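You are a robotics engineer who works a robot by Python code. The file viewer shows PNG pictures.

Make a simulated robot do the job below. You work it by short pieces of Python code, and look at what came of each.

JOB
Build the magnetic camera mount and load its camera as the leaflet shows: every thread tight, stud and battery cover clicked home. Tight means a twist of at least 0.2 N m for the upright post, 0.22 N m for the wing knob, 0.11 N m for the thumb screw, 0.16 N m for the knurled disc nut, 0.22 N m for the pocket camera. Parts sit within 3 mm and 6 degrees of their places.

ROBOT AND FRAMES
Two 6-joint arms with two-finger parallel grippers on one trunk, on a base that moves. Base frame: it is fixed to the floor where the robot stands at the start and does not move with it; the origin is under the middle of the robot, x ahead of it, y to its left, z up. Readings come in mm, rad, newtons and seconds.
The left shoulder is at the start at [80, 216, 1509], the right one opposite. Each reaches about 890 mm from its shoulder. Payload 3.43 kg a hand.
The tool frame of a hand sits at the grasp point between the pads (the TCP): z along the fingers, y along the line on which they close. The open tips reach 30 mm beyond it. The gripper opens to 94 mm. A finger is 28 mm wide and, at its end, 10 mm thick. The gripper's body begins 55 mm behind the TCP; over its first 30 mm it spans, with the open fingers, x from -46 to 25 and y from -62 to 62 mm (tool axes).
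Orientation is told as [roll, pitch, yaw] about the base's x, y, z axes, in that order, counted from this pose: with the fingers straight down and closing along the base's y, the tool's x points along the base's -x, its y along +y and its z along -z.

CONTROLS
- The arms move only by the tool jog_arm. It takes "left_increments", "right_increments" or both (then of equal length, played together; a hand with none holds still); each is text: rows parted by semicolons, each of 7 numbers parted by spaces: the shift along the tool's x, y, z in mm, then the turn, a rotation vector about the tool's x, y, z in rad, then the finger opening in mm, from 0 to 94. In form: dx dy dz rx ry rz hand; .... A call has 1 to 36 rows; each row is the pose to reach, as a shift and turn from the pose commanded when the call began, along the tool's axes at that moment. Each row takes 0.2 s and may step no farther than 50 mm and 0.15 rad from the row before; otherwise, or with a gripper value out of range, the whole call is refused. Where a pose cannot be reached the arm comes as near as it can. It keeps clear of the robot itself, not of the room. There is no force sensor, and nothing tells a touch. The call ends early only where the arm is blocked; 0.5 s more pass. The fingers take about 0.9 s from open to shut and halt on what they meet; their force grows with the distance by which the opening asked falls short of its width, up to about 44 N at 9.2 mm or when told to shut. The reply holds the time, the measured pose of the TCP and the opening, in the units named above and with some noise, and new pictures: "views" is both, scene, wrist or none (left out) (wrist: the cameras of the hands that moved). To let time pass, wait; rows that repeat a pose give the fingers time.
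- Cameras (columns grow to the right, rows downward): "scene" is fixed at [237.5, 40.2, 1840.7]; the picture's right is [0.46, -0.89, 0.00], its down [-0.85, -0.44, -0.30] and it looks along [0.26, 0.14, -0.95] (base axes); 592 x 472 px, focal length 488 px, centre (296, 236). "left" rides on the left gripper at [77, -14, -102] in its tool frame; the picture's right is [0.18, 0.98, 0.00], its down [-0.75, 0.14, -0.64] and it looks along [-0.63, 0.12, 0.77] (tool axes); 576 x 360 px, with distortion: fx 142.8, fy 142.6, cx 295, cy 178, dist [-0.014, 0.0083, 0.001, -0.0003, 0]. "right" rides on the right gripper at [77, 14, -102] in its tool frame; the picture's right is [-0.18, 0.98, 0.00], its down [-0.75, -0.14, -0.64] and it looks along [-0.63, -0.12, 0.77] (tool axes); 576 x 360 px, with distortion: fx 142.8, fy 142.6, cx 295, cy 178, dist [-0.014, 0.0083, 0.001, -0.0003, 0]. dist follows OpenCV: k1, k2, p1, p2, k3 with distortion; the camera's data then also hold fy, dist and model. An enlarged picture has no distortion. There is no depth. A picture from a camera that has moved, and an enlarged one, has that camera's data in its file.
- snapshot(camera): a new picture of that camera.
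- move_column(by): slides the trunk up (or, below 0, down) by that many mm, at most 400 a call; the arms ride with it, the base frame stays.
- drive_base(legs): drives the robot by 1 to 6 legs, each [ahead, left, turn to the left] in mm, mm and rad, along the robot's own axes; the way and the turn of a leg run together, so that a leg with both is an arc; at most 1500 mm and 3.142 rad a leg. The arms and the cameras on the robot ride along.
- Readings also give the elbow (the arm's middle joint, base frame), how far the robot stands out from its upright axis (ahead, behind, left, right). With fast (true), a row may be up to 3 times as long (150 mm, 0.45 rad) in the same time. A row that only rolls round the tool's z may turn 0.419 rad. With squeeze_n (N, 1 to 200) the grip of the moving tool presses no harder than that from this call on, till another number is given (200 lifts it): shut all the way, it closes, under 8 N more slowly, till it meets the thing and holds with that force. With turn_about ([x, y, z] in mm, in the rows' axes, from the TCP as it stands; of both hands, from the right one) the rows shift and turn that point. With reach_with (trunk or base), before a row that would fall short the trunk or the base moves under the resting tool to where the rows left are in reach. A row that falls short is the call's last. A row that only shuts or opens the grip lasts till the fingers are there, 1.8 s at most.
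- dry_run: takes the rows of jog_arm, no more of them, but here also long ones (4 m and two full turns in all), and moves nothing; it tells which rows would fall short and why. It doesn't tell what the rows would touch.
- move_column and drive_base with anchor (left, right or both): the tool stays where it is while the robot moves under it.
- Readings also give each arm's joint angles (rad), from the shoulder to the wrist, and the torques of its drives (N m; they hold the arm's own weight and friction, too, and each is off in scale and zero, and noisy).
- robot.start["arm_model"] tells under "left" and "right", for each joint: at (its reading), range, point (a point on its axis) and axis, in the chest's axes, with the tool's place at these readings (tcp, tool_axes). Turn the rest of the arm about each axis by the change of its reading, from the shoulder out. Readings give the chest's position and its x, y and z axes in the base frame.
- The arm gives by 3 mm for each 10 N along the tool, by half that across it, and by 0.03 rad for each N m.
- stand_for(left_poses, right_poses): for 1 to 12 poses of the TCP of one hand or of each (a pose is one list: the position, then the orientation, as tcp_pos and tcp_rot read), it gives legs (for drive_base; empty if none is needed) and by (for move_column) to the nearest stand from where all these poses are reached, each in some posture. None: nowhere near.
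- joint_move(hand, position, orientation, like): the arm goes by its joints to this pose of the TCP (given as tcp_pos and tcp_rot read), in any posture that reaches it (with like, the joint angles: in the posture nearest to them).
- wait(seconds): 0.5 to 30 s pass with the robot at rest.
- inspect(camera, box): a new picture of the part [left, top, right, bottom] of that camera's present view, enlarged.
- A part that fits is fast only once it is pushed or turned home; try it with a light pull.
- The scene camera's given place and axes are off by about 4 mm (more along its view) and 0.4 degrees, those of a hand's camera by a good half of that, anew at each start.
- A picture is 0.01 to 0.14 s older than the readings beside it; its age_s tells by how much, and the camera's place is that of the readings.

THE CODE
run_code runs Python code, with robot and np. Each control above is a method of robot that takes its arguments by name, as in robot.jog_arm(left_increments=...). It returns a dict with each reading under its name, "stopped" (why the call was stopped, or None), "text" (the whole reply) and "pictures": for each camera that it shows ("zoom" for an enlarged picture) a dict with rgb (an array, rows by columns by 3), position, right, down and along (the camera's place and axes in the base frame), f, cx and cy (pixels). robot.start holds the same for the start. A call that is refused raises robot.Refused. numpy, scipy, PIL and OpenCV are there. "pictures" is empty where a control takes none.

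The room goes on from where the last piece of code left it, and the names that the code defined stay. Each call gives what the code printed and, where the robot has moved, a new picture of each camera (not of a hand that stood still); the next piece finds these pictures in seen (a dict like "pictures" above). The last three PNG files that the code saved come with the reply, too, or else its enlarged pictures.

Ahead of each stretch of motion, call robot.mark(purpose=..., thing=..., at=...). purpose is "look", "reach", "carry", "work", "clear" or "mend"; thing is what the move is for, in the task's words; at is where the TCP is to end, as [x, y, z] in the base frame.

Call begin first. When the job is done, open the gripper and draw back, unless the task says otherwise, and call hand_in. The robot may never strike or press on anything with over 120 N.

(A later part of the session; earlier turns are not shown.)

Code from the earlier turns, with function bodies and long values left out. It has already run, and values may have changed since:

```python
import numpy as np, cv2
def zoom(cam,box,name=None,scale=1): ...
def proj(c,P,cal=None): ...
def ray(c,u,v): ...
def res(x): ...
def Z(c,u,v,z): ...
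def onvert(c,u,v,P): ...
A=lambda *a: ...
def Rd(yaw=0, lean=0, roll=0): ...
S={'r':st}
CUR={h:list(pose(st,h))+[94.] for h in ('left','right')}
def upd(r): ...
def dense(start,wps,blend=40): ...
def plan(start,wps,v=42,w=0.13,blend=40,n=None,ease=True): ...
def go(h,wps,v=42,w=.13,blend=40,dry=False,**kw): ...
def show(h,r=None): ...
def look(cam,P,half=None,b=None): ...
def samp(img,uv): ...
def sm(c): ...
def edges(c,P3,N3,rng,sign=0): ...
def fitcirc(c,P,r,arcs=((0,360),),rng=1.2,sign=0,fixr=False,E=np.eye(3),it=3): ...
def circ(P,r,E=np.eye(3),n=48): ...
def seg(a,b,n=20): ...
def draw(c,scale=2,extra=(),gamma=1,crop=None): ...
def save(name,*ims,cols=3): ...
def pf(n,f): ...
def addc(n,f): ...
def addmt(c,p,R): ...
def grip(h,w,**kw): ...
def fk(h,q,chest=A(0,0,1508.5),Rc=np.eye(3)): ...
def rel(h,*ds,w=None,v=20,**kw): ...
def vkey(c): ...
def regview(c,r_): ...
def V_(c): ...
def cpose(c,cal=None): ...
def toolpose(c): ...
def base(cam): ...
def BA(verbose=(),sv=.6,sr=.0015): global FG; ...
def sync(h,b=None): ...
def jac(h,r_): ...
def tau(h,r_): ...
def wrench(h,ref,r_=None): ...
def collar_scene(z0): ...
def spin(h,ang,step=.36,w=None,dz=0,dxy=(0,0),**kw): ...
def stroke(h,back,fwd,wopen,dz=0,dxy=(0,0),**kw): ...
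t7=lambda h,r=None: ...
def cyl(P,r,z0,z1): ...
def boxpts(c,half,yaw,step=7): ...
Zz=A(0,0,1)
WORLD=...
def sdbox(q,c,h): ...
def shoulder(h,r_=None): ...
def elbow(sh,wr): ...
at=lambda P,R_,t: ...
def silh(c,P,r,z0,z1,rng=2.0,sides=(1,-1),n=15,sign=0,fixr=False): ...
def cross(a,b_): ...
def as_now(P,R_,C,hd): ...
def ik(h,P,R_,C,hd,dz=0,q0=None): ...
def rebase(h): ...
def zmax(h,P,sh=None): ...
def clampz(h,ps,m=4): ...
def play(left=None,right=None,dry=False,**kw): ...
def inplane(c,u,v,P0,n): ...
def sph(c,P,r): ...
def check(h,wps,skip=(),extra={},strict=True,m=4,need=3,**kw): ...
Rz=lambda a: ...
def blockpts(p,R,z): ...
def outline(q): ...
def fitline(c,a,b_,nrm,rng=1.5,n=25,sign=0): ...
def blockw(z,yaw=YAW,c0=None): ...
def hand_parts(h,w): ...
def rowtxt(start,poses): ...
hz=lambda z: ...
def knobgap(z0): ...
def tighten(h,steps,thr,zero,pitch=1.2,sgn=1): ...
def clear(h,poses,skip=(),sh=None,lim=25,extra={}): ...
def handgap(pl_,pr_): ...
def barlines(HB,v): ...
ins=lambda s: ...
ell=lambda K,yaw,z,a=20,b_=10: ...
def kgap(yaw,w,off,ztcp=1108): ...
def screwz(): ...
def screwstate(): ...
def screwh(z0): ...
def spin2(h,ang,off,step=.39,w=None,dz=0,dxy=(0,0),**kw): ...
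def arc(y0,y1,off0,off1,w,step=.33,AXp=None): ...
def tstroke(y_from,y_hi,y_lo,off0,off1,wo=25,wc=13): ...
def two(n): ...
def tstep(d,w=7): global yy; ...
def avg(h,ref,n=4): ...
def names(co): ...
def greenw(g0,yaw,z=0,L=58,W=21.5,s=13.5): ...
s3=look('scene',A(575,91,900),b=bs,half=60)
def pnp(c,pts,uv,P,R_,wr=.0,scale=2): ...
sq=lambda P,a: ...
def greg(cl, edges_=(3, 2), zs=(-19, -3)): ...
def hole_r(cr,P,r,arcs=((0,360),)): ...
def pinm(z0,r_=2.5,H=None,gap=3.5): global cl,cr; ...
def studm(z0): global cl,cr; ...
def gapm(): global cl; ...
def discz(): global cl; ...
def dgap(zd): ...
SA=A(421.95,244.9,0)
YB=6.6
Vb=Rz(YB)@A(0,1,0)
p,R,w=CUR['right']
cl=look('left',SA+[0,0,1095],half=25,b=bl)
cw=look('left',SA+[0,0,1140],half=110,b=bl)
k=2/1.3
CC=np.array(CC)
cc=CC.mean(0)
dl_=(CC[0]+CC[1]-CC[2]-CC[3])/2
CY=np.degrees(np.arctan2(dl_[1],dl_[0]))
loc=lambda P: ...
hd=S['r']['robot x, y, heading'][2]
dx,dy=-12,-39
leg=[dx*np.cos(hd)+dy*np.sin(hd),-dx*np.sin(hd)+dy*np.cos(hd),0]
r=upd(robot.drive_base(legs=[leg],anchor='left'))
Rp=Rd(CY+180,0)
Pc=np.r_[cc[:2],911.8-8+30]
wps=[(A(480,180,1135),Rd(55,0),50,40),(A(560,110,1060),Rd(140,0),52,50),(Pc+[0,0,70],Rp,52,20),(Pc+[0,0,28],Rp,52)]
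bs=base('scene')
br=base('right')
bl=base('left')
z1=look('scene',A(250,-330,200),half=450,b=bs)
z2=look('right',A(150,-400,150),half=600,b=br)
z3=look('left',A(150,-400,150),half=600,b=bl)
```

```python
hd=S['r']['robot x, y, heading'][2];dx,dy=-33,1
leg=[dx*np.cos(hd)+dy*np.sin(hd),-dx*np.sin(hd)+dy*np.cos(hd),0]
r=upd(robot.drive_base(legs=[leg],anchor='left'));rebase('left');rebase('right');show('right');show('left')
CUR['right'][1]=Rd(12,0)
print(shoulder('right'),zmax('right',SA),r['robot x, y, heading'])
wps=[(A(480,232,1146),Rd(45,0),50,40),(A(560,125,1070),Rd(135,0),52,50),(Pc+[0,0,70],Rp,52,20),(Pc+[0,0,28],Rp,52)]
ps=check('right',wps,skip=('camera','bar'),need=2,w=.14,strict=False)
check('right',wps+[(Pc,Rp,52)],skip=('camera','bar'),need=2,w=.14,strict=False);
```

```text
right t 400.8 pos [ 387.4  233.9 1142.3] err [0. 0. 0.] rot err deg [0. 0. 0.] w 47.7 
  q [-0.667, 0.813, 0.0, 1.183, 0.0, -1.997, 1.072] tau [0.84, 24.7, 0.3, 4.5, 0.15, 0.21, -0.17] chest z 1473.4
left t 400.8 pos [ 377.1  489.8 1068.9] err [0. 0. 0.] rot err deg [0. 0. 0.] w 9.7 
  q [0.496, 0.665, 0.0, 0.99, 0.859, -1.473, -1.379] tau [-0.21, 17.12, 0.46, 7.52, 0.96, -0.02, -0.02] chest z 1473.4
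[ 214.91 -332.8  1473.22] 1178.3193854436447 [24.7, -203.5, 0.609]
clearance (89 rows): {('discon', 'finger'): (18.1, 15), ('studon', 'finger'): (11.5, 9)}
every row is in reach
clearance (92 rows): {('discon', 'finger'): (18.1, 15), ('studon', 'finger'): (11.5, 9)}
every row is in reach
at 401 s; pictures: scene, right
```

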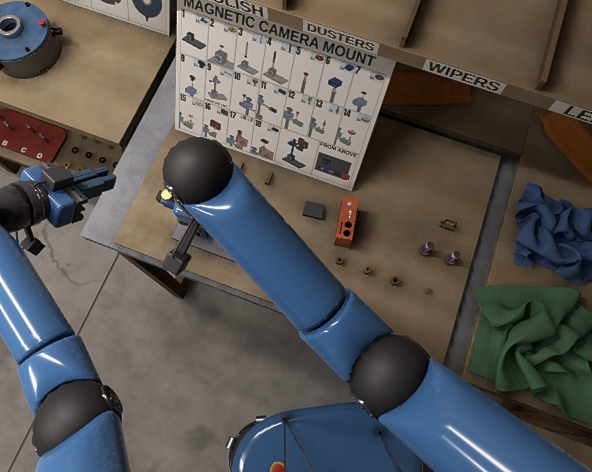

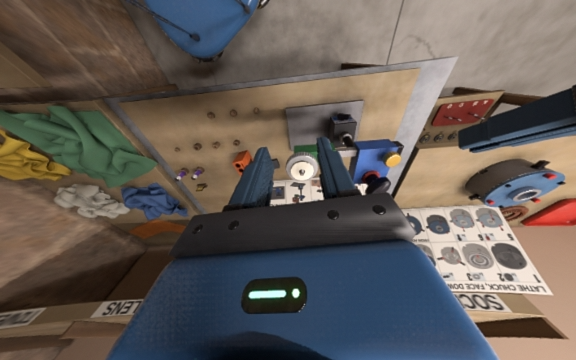

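```python
r=play(right=ps);show('right')
br=base('right');cr=look('right',cc-[0,0,12],half=55,b=br)
def camw(c0,yaw,z=0): return [c0+Rz(yaw)@A(a,b_,z) for a,b_ in ((45,16),(45,-16),(-45,-16),(-45,16))]
cl=look('left',cc-[0,0,30],half=45)
save('b.png',draw(cr,2,outline(camw(cc,CY))),draw(cl,1.3,outline(camw(cc,CY))),cols=2)
```

```text
right t 406.3 pos [574.1  89.7 964. ] err [-1.52 -0.8   2.2 ] rot err deg [ 0.06  0.2  -0.48] w 51.7 
  q [-0.255, 0.606, 0.0, 0.991, 0.003, -1.599, -2.567] tau [-0.11, 21.08, 0.41, 5.07, -0.12, 0.34, -0.1] chest z 1472.8
at 406 s; pictures: scene, right
```

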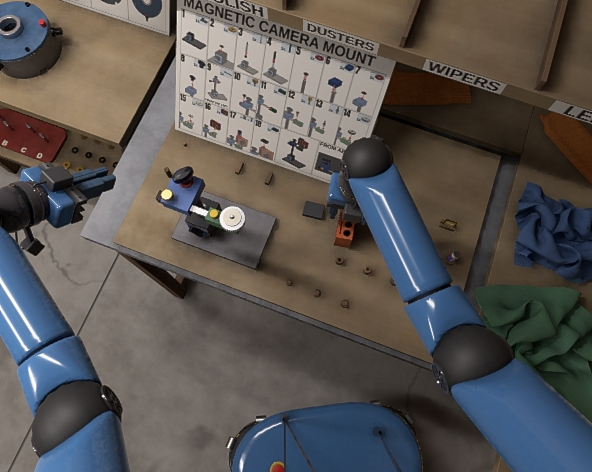

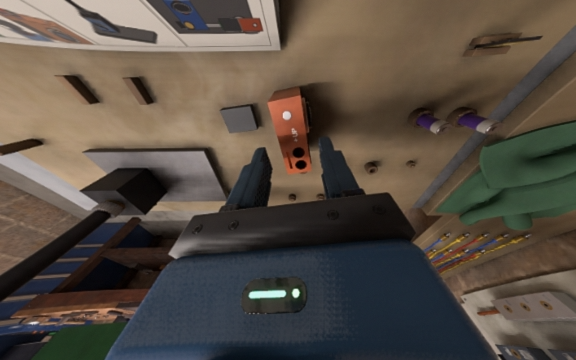

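```python
lf=zoom('right',(160,0,280,75))['rgb']
save('c.png',draw(cr,1.6,outline(camw(cc,CY))),draw(cl,1.3,outline(camw(cc,CY))),cv2.resize(lf,None,fx=1.6,fy=1.6,interpolation=cv2.INTER_CUBIC),cols=2)
```

```text
at 406 s; pictures: c.png
```

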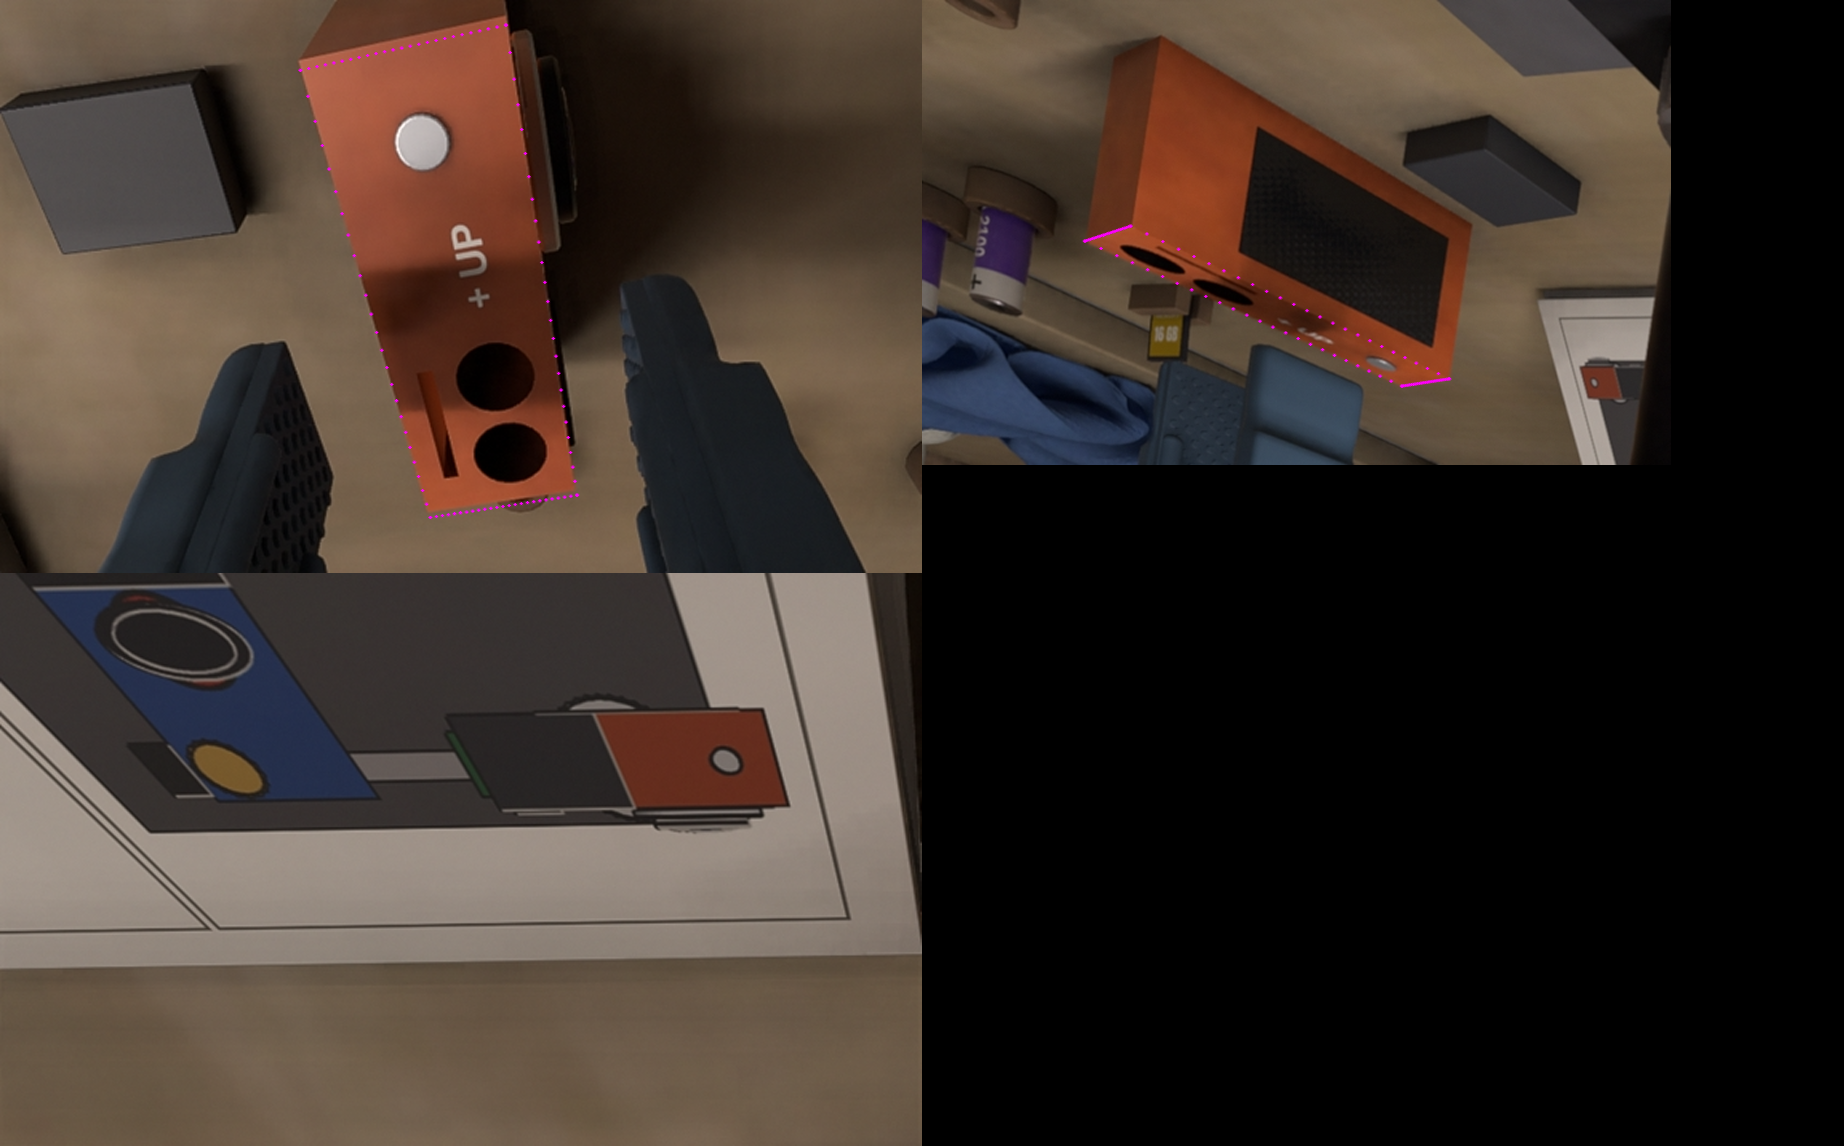

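```python
ex=Rz(CY)@A(1,0,0);ey=Rz(CY)@A(0,1,0);q=camw(cc,CY);cr['ov']=[]
e=[fitline(cr,q[0]-3*ey,q[1]+3*ey,ex,rng=2.5),fitline(cr,q[3]-3*ey,q[2]+3*ey,ex,rng=2.5),fitline(cr,q[0]-5*ex,q[3]+5*ex,ey),fitline(cr,q[1]-5*ex,q[2]+5*ex,ey,rng=1)];print(e)
k=2/1.3
for n_,(u,v) in dict(scr1=(1240,250),scr2=(1433,346),scr3=(1258,127),scr4=(1448,238),bot1=(1161,36),bot2=(1471,224),top1=(1132,226),top2=(1450,378)).items(): print(n_,loc(inplane(cl,(u-922)*k,v*k,q[0],ey)))
bs=base('scene');s4=look('scene',A(575,91,900),b=bs,half=20);s1=look('scene',A(420,280,1080),b=bs)
fst=fitcirc(s1,A(SA[0],SA[1],1091),20.3,rng=2);pf('disc (scene)',fst)
cz=look('right',cc+Rz(CY)@A(-15,-17,-10),half=10,b=br)
L=lambda a,b_,z:cc+Rz(CY)@A(a,b_,z)
save('d.png',draw(cz,1.5,[seg(L(-14,-17,0),L(-14,-17,-12),7),seg(L(-35,-17,0),L(-35,-17,-12),7),seg(L(-14,-17,-8),L(14,-17,-8),15)],gamma=.6),draw(cr,1.5,[np.array([L(20+19*np.cos(t),-20,-30+19*np.sin(t)) for t in np.linspace(0,6.28,40)])],gamma=.7),cols=2)
```

```text
[array([ 1.31, -0.06]), array([ 1.33, -0.02]), array([-0.01,  0.06]), array([-0.13,  0.03])]
scr1 [-19.4  16.   -8.8]
scr2 [38.2 16.  -8.9]
scr3 [-19.5  16.  -49.6]
scr4 [ 37.9  16.  -49.7]
bot1 [-44.6  16.  -59.4]
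bot2 [ 44.6  16.  -59.4]
top1 [-44.7  16.   -0.2]
top2 [45.2 16.  -0.4]
disc (scene) [ 421.98  244.89 1091.  ] r 20.38 mad 0.045
at 406 s; pictures: d.png
```

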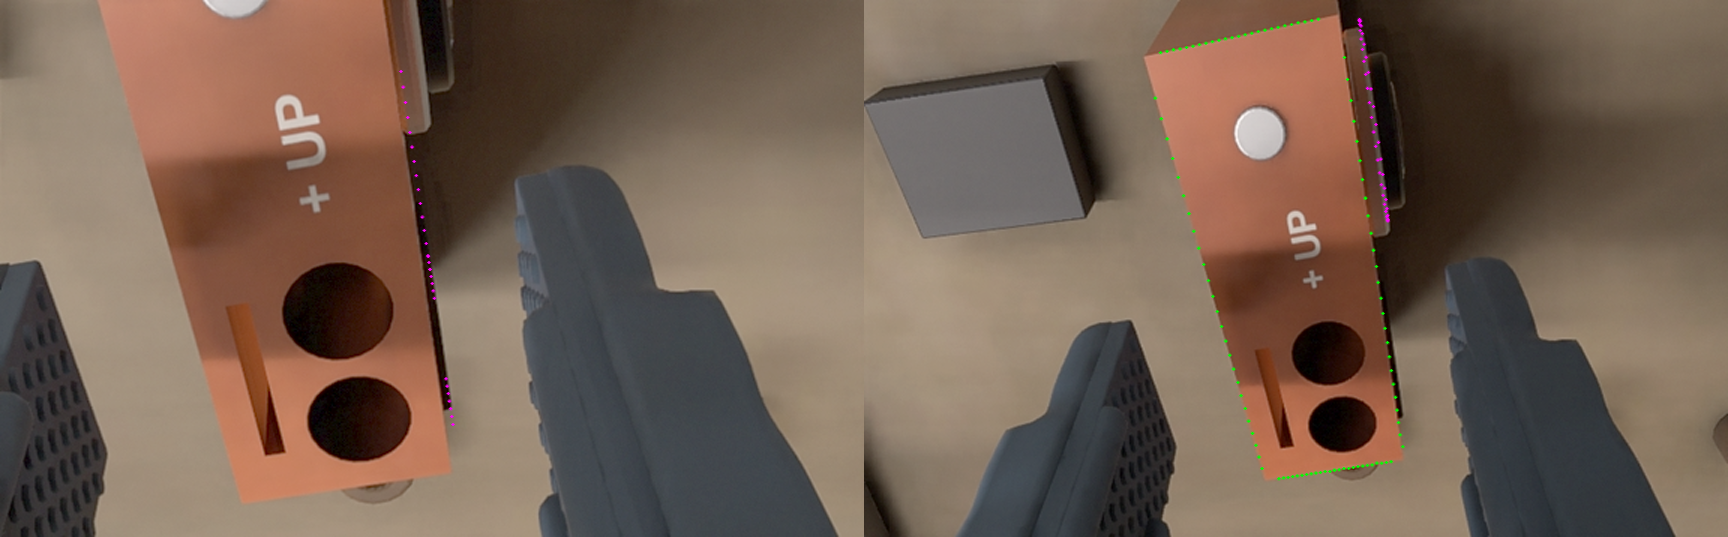

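```python
Pc=np.r_[(cc+1.3*ex)[:2]+A(1.0,.7,0)[:2],932.6];Rp=Rd(CY+180.3,0)
r=go('right',[(Pc+[0,0,14],Rp,44,5),(Pc,Rp,43)],v=14);rfree=r;show('right')
cl=look('left',cc-[0,0,10],half=25);br=base('right');cr=look('right',cc,half=50,b=br);tp,tR=toolpose(cr)
q=camw(cc+1.3*ex,CY)
e=[fitline(cr,q[0]-3*ey,q[1]+3*ey,ex,rng=2.5),fitline(cr,q[0]-3*ex,q[0]-22*ex,ey),fitline(cr,q[1]-3*ex,q[1]-22*ex,ey,rng=1)];print(e,(cc+(1.3+e[0][0])*ex+(e[1][0]+e[2][0])/2*ey-tp)@tR)
save('a.png',draw(cr,1.5),draw(cl,1.5,[seg(L(-14,21.5,-8),L(14,21.5,-8),8)]),cols=2)
```

```text
right t 407.3 pos [574.5  89.9 934.2] err [-3.36 -1.69  1.6 ] rot err deg [ 0.17  0.23 -0.32] w 43.7 
  q [-0.253, 0.635, 0.0, 0.848, 0.003, -1.484, -2.578] tau [0.74, 21.54, 0.52, 5.18, -0.03, 0.27, -0.17] chest z 1472.8
[array([-1.21, -0.06]), array([-0.78,  0.  ]), array([-0.85,  0.02])] [ 1.29  0.49 22.41]
at 407 s; pictures: scene, right, a.png
```

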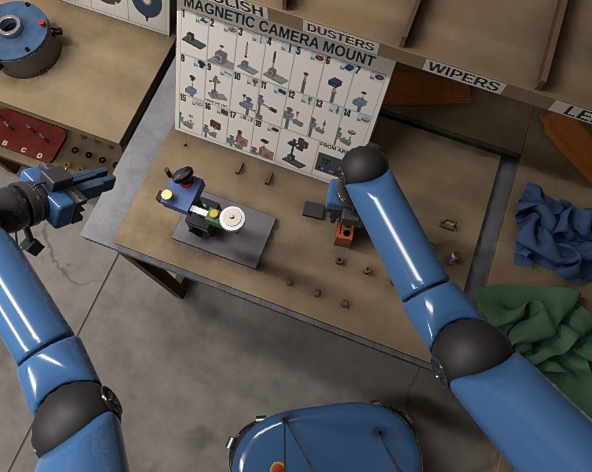

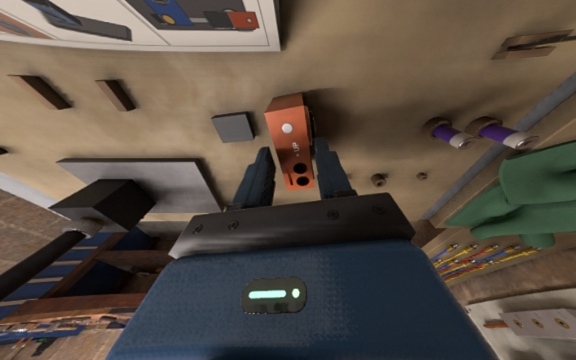

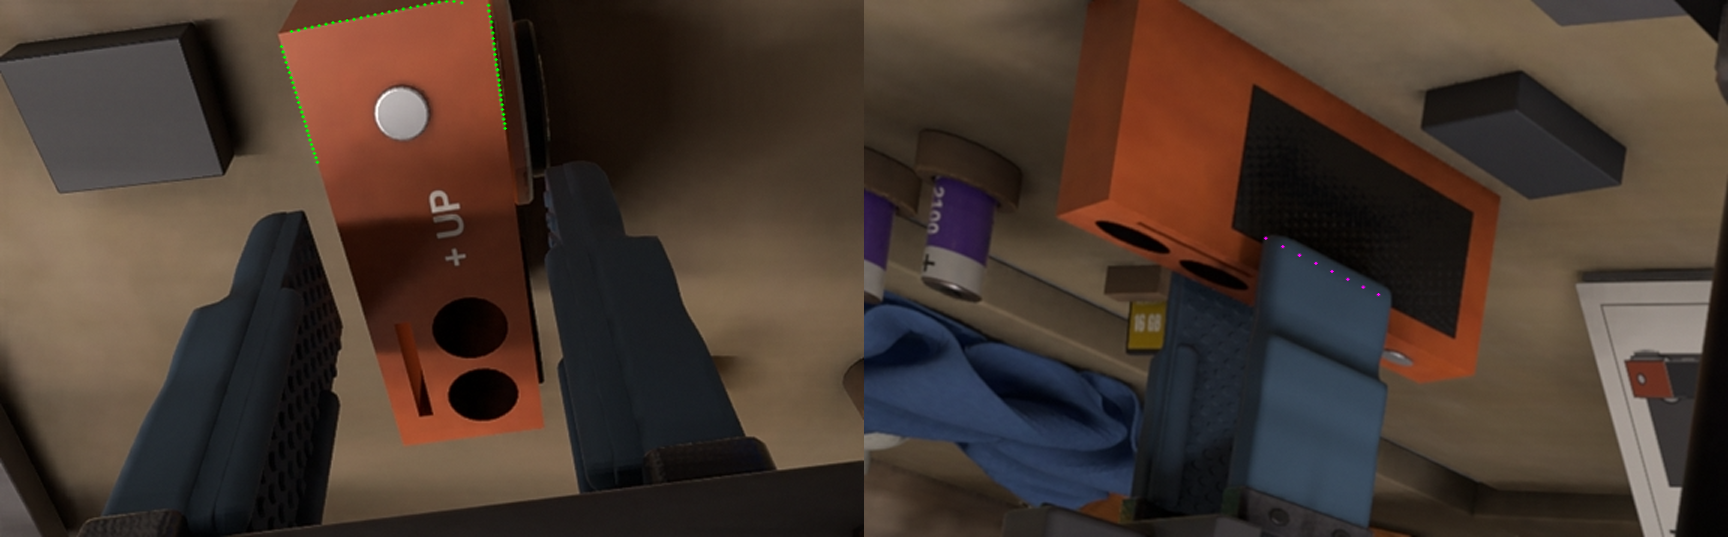

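```python
r=grip('right',0);show('right');print(wrench('right',rfree))
def caminhand(cr,x0=0,z0=22.4,sgn=1):
    tp,tR=toolpose(cr);X,Y=tR[:,0],tR[:,1];C=tp+tR@A(x0,0,z0)
    e=[fitline(cr,C+45*X-13*Y,C+45*X+13*Y,X,rng=2.5),fitline(cr,C-45*X-11*Y,C-45*X+11*Y,X,rng=2.5),fitline(cr,C+43*X+16*Y,C+23*X+16*Y,Y,rng=1),fitline(cr,C+43*X-16*Y,C+20*X-16*Y,Y,rng=1)]
    print(e);return e
br=base('right');cr=look('right',cc,half=58,b=br);e=caminhand(cr,1.3)
save('b.png',draw(cr,1.6))
```

```text
right t 408.3 pos [574.9  90.2 934.1] err [-2.96 -1.39  1.5 ] rot err deg [ 0.06  0.2  -0.32] w 31.0 
  q [-0.253, 0.639, 0.0, 0.841, 0.002, -1.482, -2.578] tau [0.54, 22.12, 0.31, 4.88, -0.11, 0.37, -0.14] chest z 1473.1
[ 1.96  2.89 -1.5  -0.57  0.27 -0.03]
[array([-0.74, -0.09]), array([-0.72, -0.04]), array([ 0.15, -0.01]), array([-0.  , -0.02])]
at 408 s; pictures: scene, right, b.png
```

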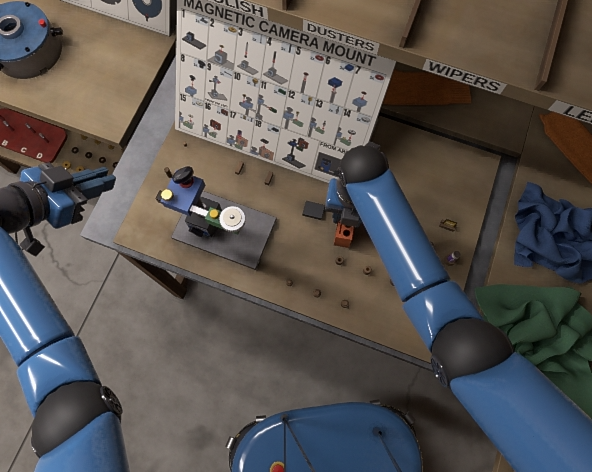

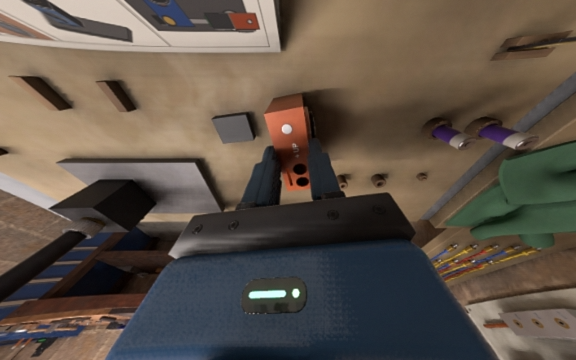

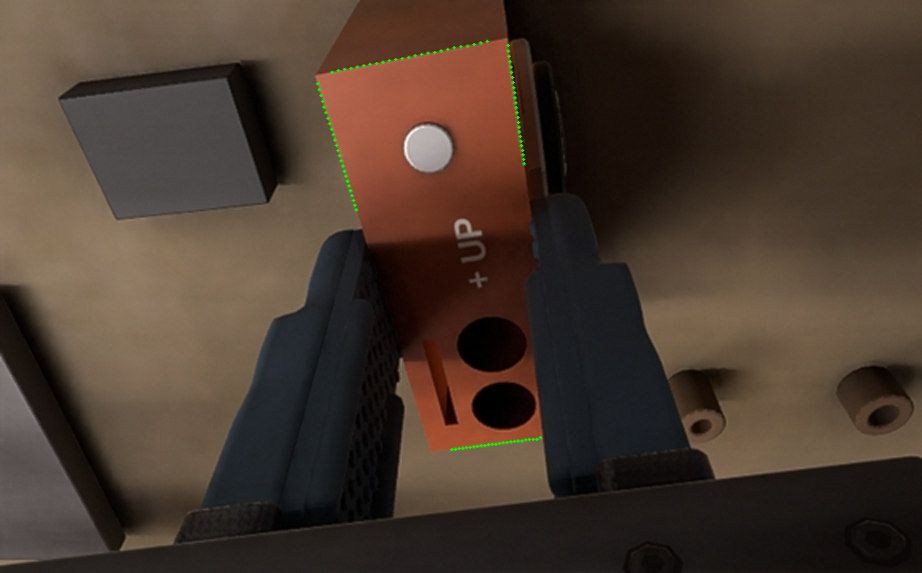

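```python
WORLD.pop('camera',None)
CB=A(.55,0,82.4);Y0=YB+90+25;Rk=Rd(Y0,0);Pk=at(SA+[0,1.2,1107],Rk,CB);print(Pk)
robot.mark(purpose='carry',thing='pocket camera',at=list(np.round(Pk-[0,0,8],1)))
r=upd(robot.move_column(by=34,anchor='left'));rebase('left');CUR['right'][0]=CUR['right'][0]+[0,0,34];show('right');show('left')
p,R,w=CUR['right']
wps=[(p+[0,0,50],R,0,30),(A(535,190,1150),Rd(160,0),0,50),(A(490,235,1196),Rd(135,0),0,30),(Pk+[0,0,4],Rk,0,4),(Pk,Rk,0)]
ps=check('right',wps,extra={'cambody':[(A(0,0,52.4),A(45,24,30))]},skip=('bar',),need=2,m=3,v=36)
r=play(right=ps);show('right');rfree=r
br=base('right');cr=look('right',SA+[0,0,1150],half=70,b=br);bl=base('left');cl=look('left',SA+[0,0,1105],half=25,b=bl);cl2=look('left',SA+[0,0,1130],half=55,b=bl)
e=caminhand(cr,.55)
save('c.png',draw(cr,1.5),draw(cl,1.5,gamma=.7),draw(cl2,1.5,gamma=.8),cols=2)
```

```text
[ 421.66  246.57 1189.4 ]
right t 409.6 pos [576.4  91.9 966.2] err [-1.46  0.31 -0.4 ] rot err deg [ 0.06  0.2  -0.32] w 31.0 
  q [-0.255, 0.637, 0.0, 0.846, 0.002, -1.485, -2.578] tau [0.46, 22.51, 0.36, 5.32, -0.02, 0.2, -0.11] chest z 1506.2
left t 409.6 pos [ 375.1  489.6 1069.3] err [0. 0. 0.] rot err deg [0. 0. 0.] w 9.7 
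  q [0.496, 0.675, 0.0, 0.866, 0.869, -1.4, -1.464] tau [-0.94, 17.36, 0.43, 7.32, 0.87, -0.17, 0.02] chest z 1506.2
clearance (50 rows): {('discon', 'cambody'): (15.3, 37), ('studon', 'cambody'): (4.0, 49)}
every row is in reach
right t 412.8 pos [ 421.2  247.3 1190.3] err [-0.46  0.73  0.9 ] rot err deg [-0.06  0.1  -0.48] w 31.0 
  q [-0.618, 0.904, 0.0, 1.049, 0.0, -1.955, -0.887] tau [0.03, 26.04, 0.14, 5.0, -0.1, 0.32, -0.1] chest z 1506.2
[array([-0.05, -0.1 ]), array([-0.18, -0.05]), array([0.23, 0.02]), array([-0.07, -0.02])]
at 413 s; pictures: scene, right, c.png
```

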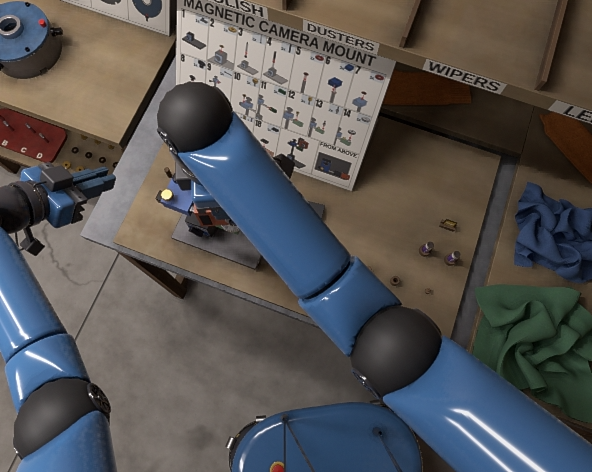

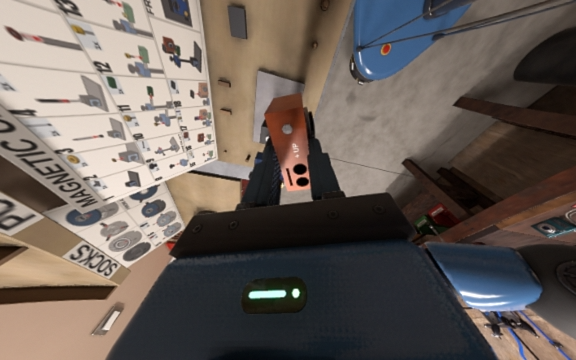

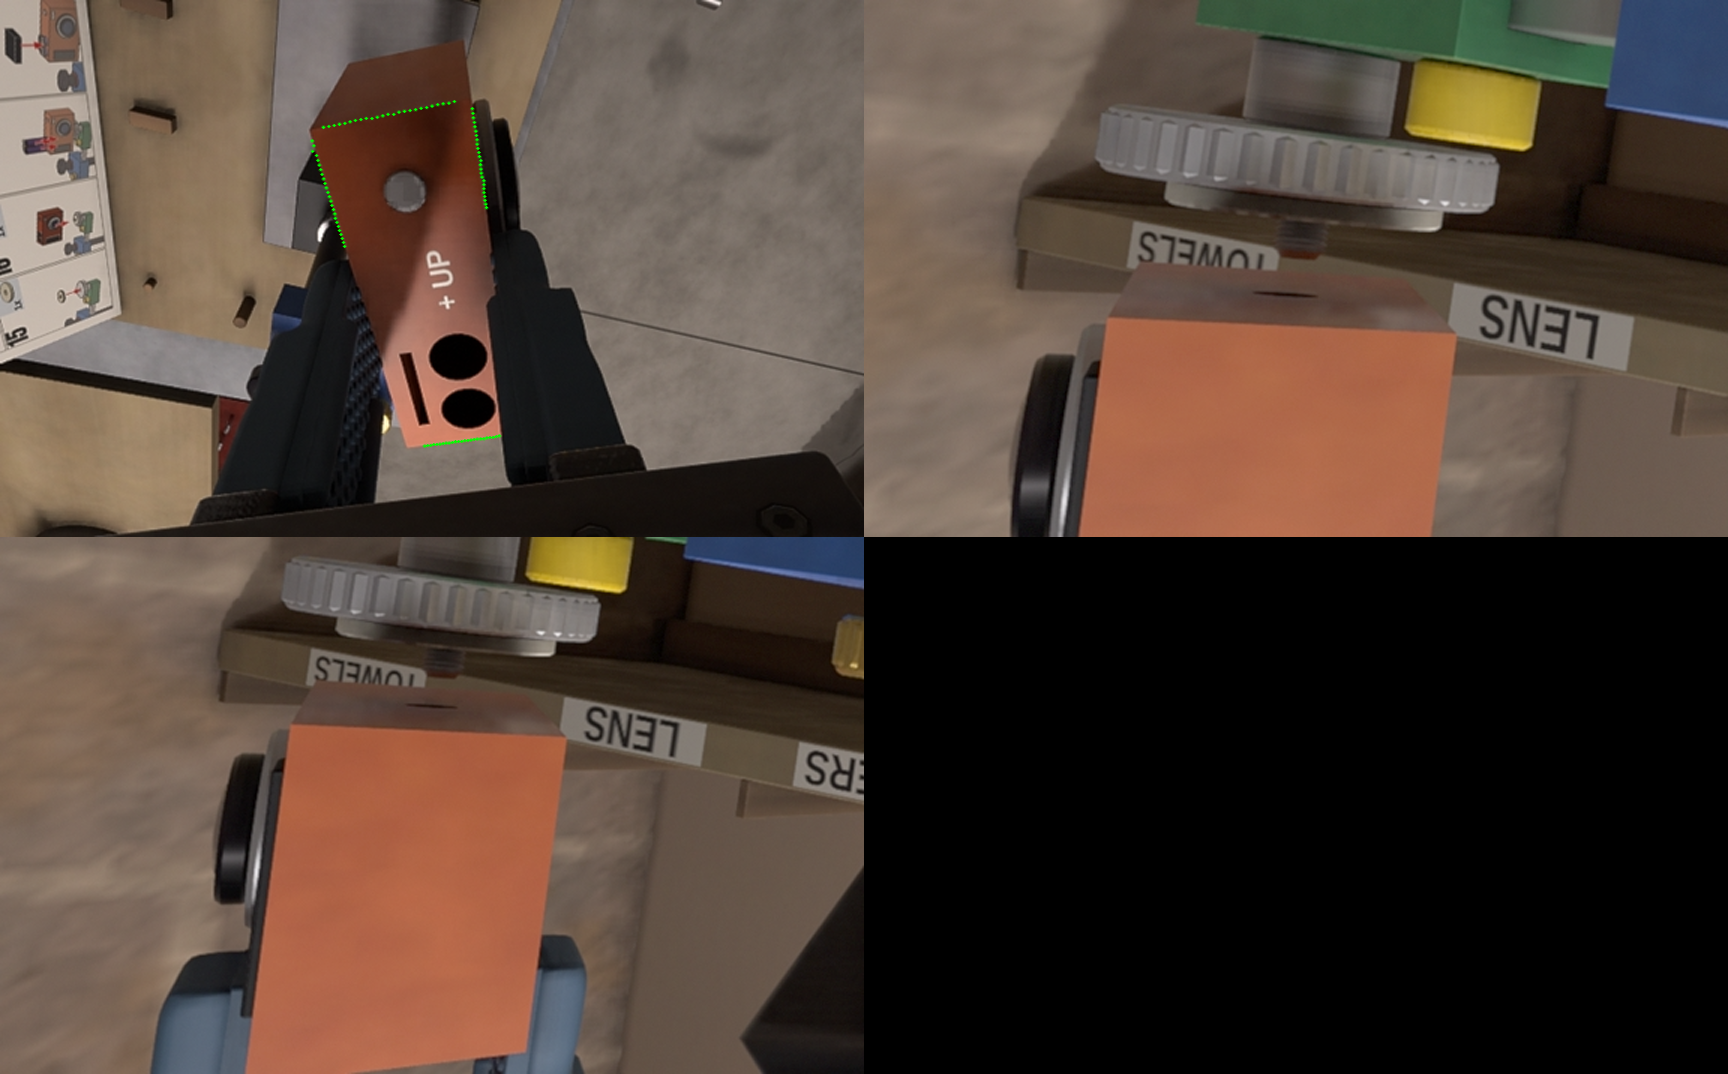

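```python
bs=base('scene');s5=look('scene',SA+[0,10,1120],b=bs);tp,tR=toolpose(cr);Ct=tp+tR@A(.45,0,22.4)
cy=np.degrees(np.arctan2(tR[1,0],tR[0,0]));print(cy,Ct)
box=outline(camw(Ct,cy))+outline(camw(Ct,cy,-60))
save('d.png',draw(s5,1.7,box+[circ(SA+[0,0,1091],20.3)]),draw(cl2,1.4,box+[seg(SA+[0,0,1070],SA+[0,0,1110],9)]),cols=2)
```

```text
-58.858850725580965 [ 421.25  246.45 1167.77]
at 413 s; pictures: none, as the robot has not moved
```

```python
save('e.png',draw(s5,1.5,box+[circ(SA+[0,0,1091],20.3)]),draw(cl2,1.4,box+[seg(SA+[0,0,1070],SA+[0,0,1110],9)]),cols=2)
```

```text
at 413 s; pictures: e.png
```

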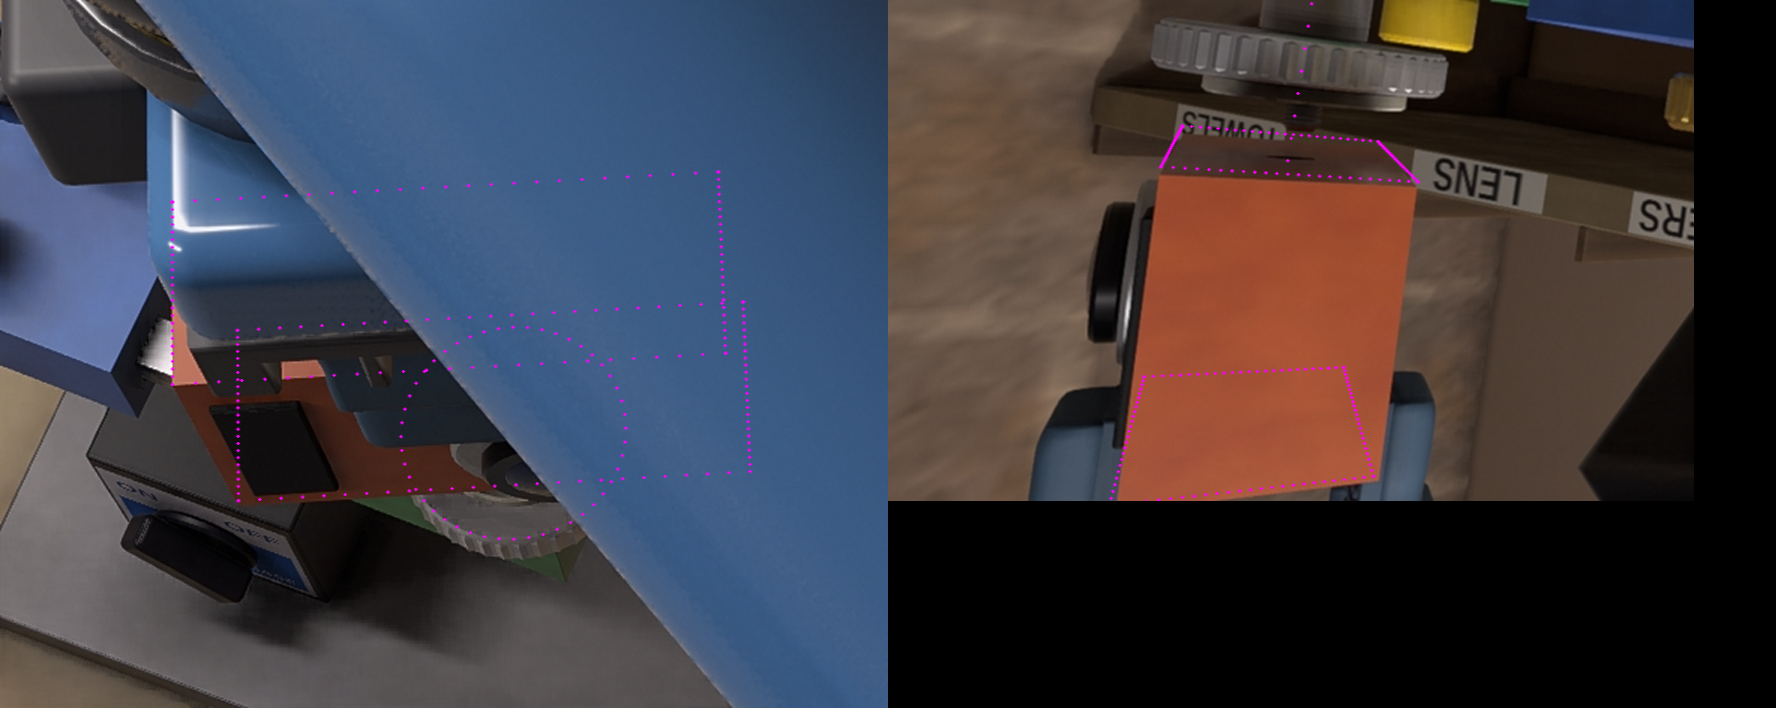

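```python
def camm():
    global cl,s5,cr
    br=base('right');tp,tR=toolpose(br);Ct=tp+tR@A(.45,0,22.4);X,Y=tR[:,0],tR[:,1]
    s5=look('scene',SA+[0,10,1120]);cl=look('left',SA+[0,0,1105],half=25)
    e1=fitline(s5,Ct-45*X+16*Y-15*Zz,Ct-45*X+16*Y-55*Zz,X,rng=3);e2=fitline(s5,Ct-42*X+16*Y-60*Zz,Ct-22*X+16*Y-60*Zz,Y,rng=2.5)
    fd=fitcirc(s5,SA+[0,0,1091],20.3,arcs=((175,250),),rng=1.5,fixr=True)
    print('scene: end',e1,'front',e2,'disc',fd['P'],'model offset X,Y',(Ct-SA)@X,(Ct-SA)@Y,'bottom z',Ct[2]-60)
    st=silh(cl,SA,8,1070,1079,rng=2.5);n=np.r_[st['n'],0]
    zb=Ct[2]-60;a=[fitline(cl,Ct-45*X+s*16*Y-58*Zz,Ct-45*X+s*16*Y-45*Zz,n,rng=3,n=10)[0] for s in (1,-1)]
    print('left: stud off',st['off'],'near end edges',a,'-> lateral',(Ct-SA)@n+np.mean(a)-st['off'])
    save('a.png',draw(s5,1.4),draw(cl,1.5,gamma=.7),cols=2)
r=rel('right',A(1.2,-.3,-4),v=2.5);show('right');rfree=r;camm()
```

```text
right t 413.9 pos [ 420.3  247.  1187.2] err [-2.56  0.73  1.8 ] rot err deg [-0.13 -0.01 -0.53] w 31.0 
  q [-0.618, 0.901, 0.0, 1.042, 0.0, -1.944, -0.888] tau [0.48, 26.69, 0.44, 4.59, -0.05, 0.27, -0.21] chest z 1506.7
scene: end [ 0.47 -0.05] front [-0.9   0.06] disc [ 421.96  243.65 1091.  ] model offset X,Y -0.09258098045756917 0.28059600832642373 bottom z 1104.6413347861596
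left: stud off -0.08 near end edges [np.float64(-0.24), np.float64(-0.18)] -> lateral -0.46430928250505793
at 414 s; pictures: scene, right, a.png
```

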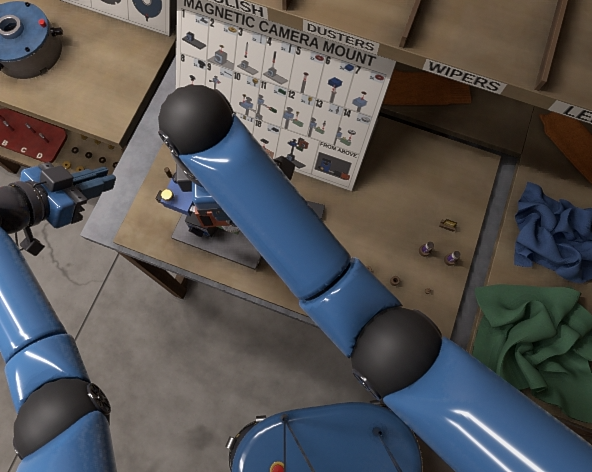

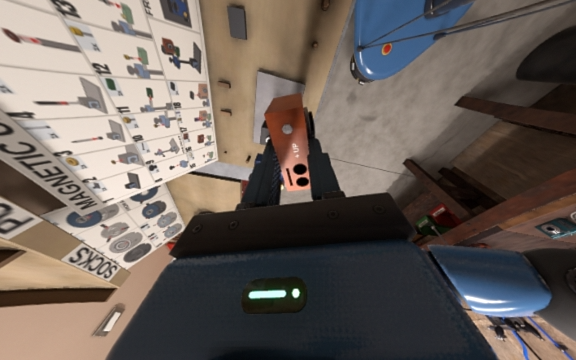

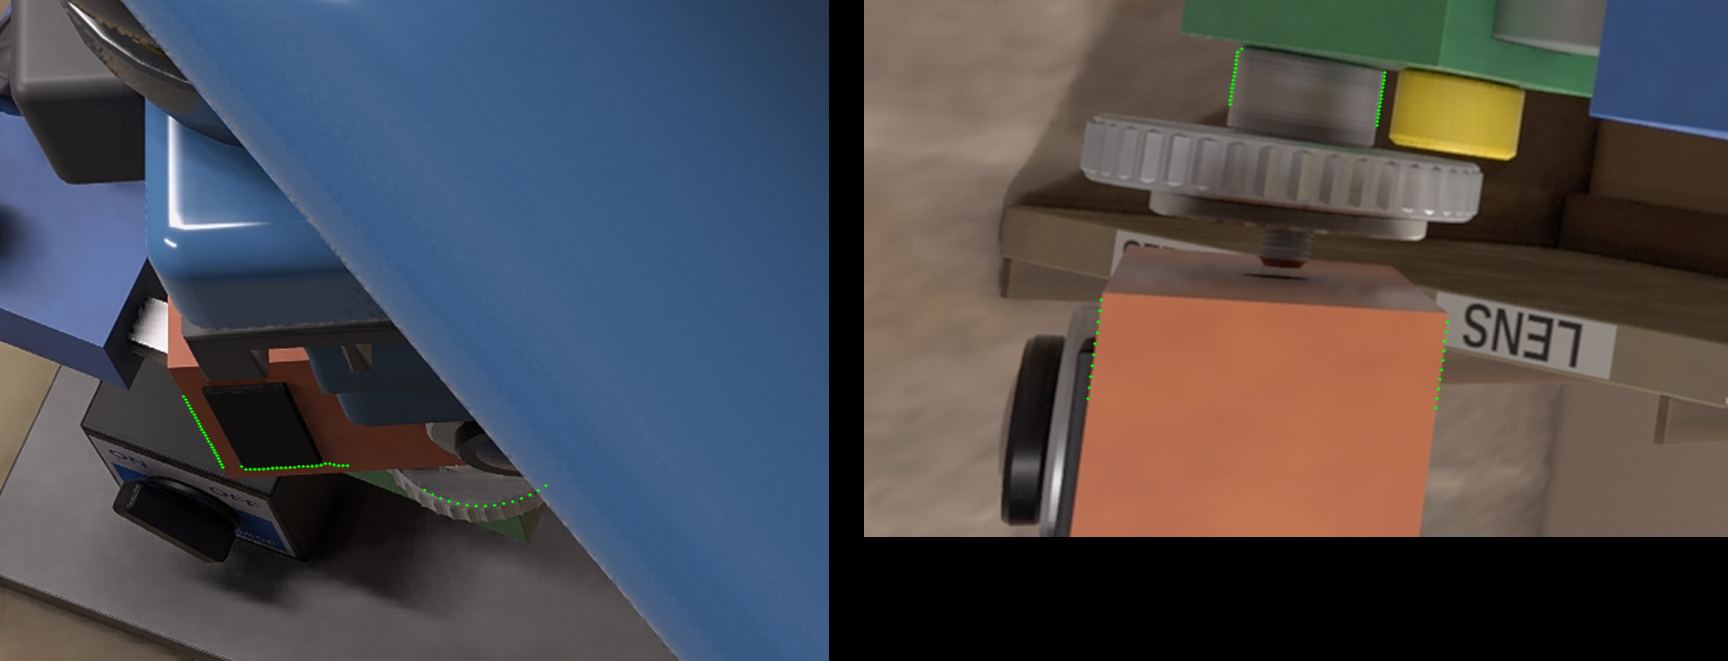

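```python
def camm():
    global cl,s5,cr
    br=base('right');tp,tR=toolpose(br);Ct=tp+tR@A(.45,0,22.4);X,Y=tR[:,0],tR[:,1];d=(Ct-SA)*[1,1,0]
    s5=look('scene',SA+[0,10,1120]);cl=look('left',SA+[0,0,1105],half=25)
    e1=fitline(s5,Ct-45*X+16*Y-15*Zz,Ct-45*X+16*Y-55*Zz,X,rng=3)
    print('scene: lengthwise',d@X+e1[0],e1,'bottom z',Ct[2]-60)
    st=silh(cl,SA,8,1070,1079,rng=2.5);n=np.r_[st['n'],0]
    a=[fitline(cl,Ct-45*X+s*16*Y-58*Zz,Ct-45*X+s*16*Y-45*Zz,n,rng=3,n=10)[0] for s in (1,-1)]
    print('left: stud off',st['off'],'near end edges',a,'-> lateral',d@n+np.mean(a)-st['off'])
    save('b.png',draw(s5,1.4),draw(cl,1.5,gamma=.7),cols=2)
r=rel('right',A(1.2,-1.0,-.3),v=2.5);show('right');rfree=r;camm()
```

```text
right t 414.7 pos [ 421.9  244.3 1186.2] err [-2.16 -0.97  1.1 ] rot err deg [-0.16  0.04 -0.53] w 31.0 
  q [-0.616, 0.897, 0.0, 1.051, 0.0, -1.948, -0.89] tau [0.27, 26.34, 0.3, 4.64, -0.06, 0.34, -0.17] chest z 1506.7
scene: lengthwise 0.8788205355810841 [-0.26 -0.05] bottom z 1103.683981805045
left: stud off -0.05 near end edges [np.float64(0.09), np.float64(0.25)] -> lateral -0.4372208170141596
at 415 s; pictures: scene, b.png
```

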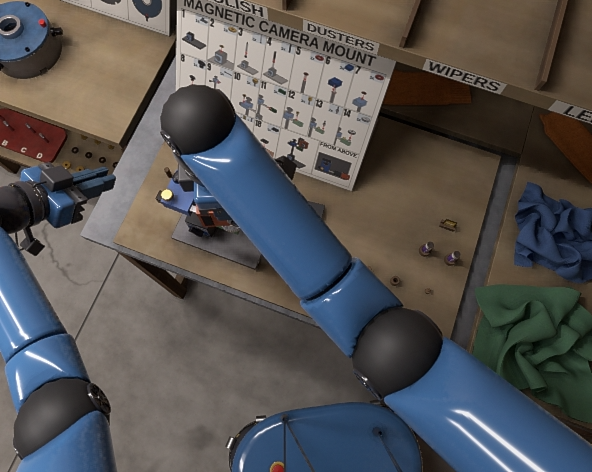

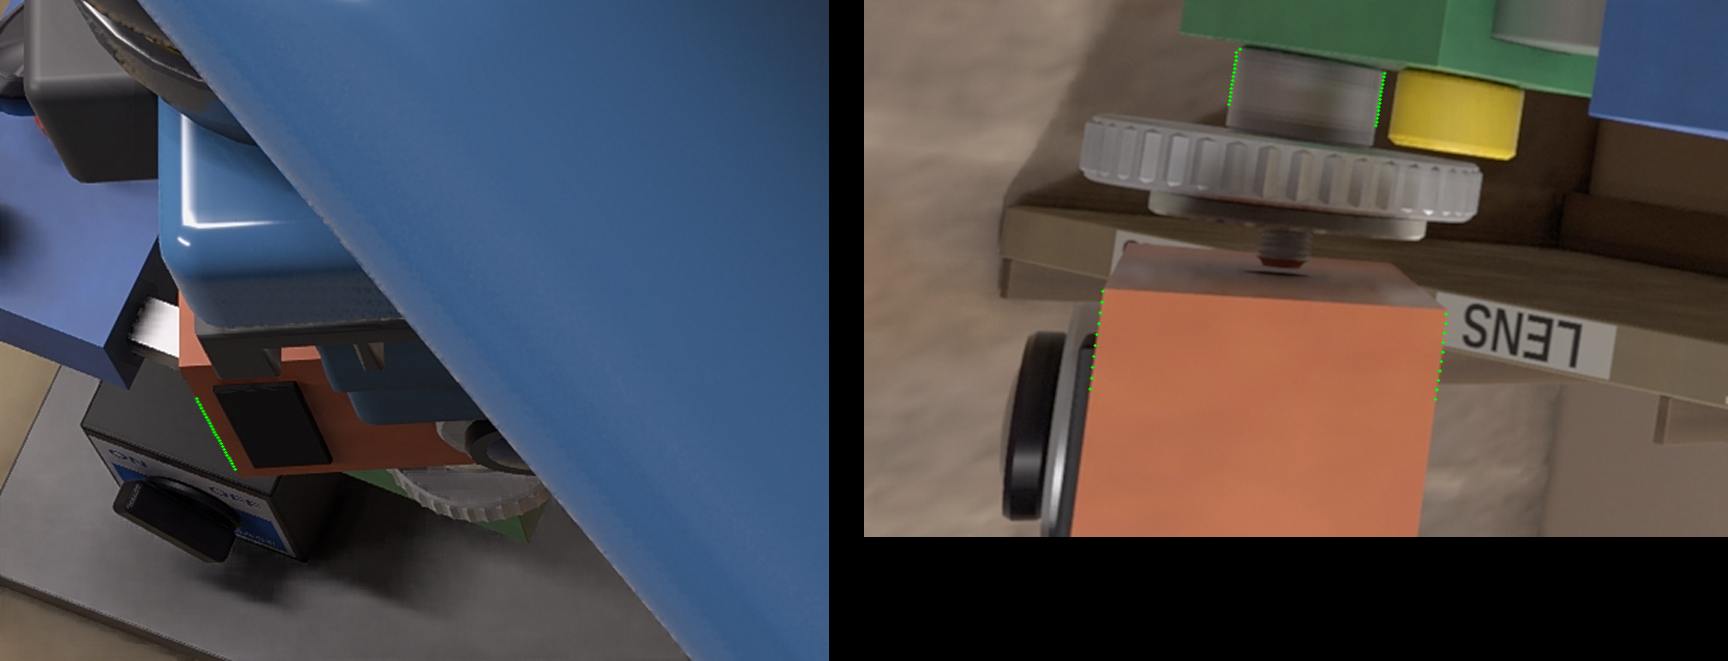

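```python
r=rel('right',A(.1,.7,-.6),A(.1,.7,-3.8),v=2);show('right');print(wrench('right',rfree));camm()
```

```text
right t 415.8 pos [ 423.1  246.2 1183.9] err [-1.06  0.23  2.6 ] rot err deg [ 0.17  0.17 -0.48] w 31.0 
  q [-0.614, 0.897, 0.0, 1.04, 0.002, -1.936, -0.892] tau [0.35, 25.52, 0.01, 5.21, -0.04, 0.45, -0.23] chest z 1506.8
[-1.28 -4.2  -0.35  0.96 -0.3   0.06]
scene: lengthwise 3.483023389946815 [ 3.19 -0.12] bottom z 1100.9669359468085
left: stud off -0.61 near end edges [np.float64(-1.5), np.float64(-1.53)] -> lateral 0.39537311158019783
at 416 s; pictures: scene, b.png
```

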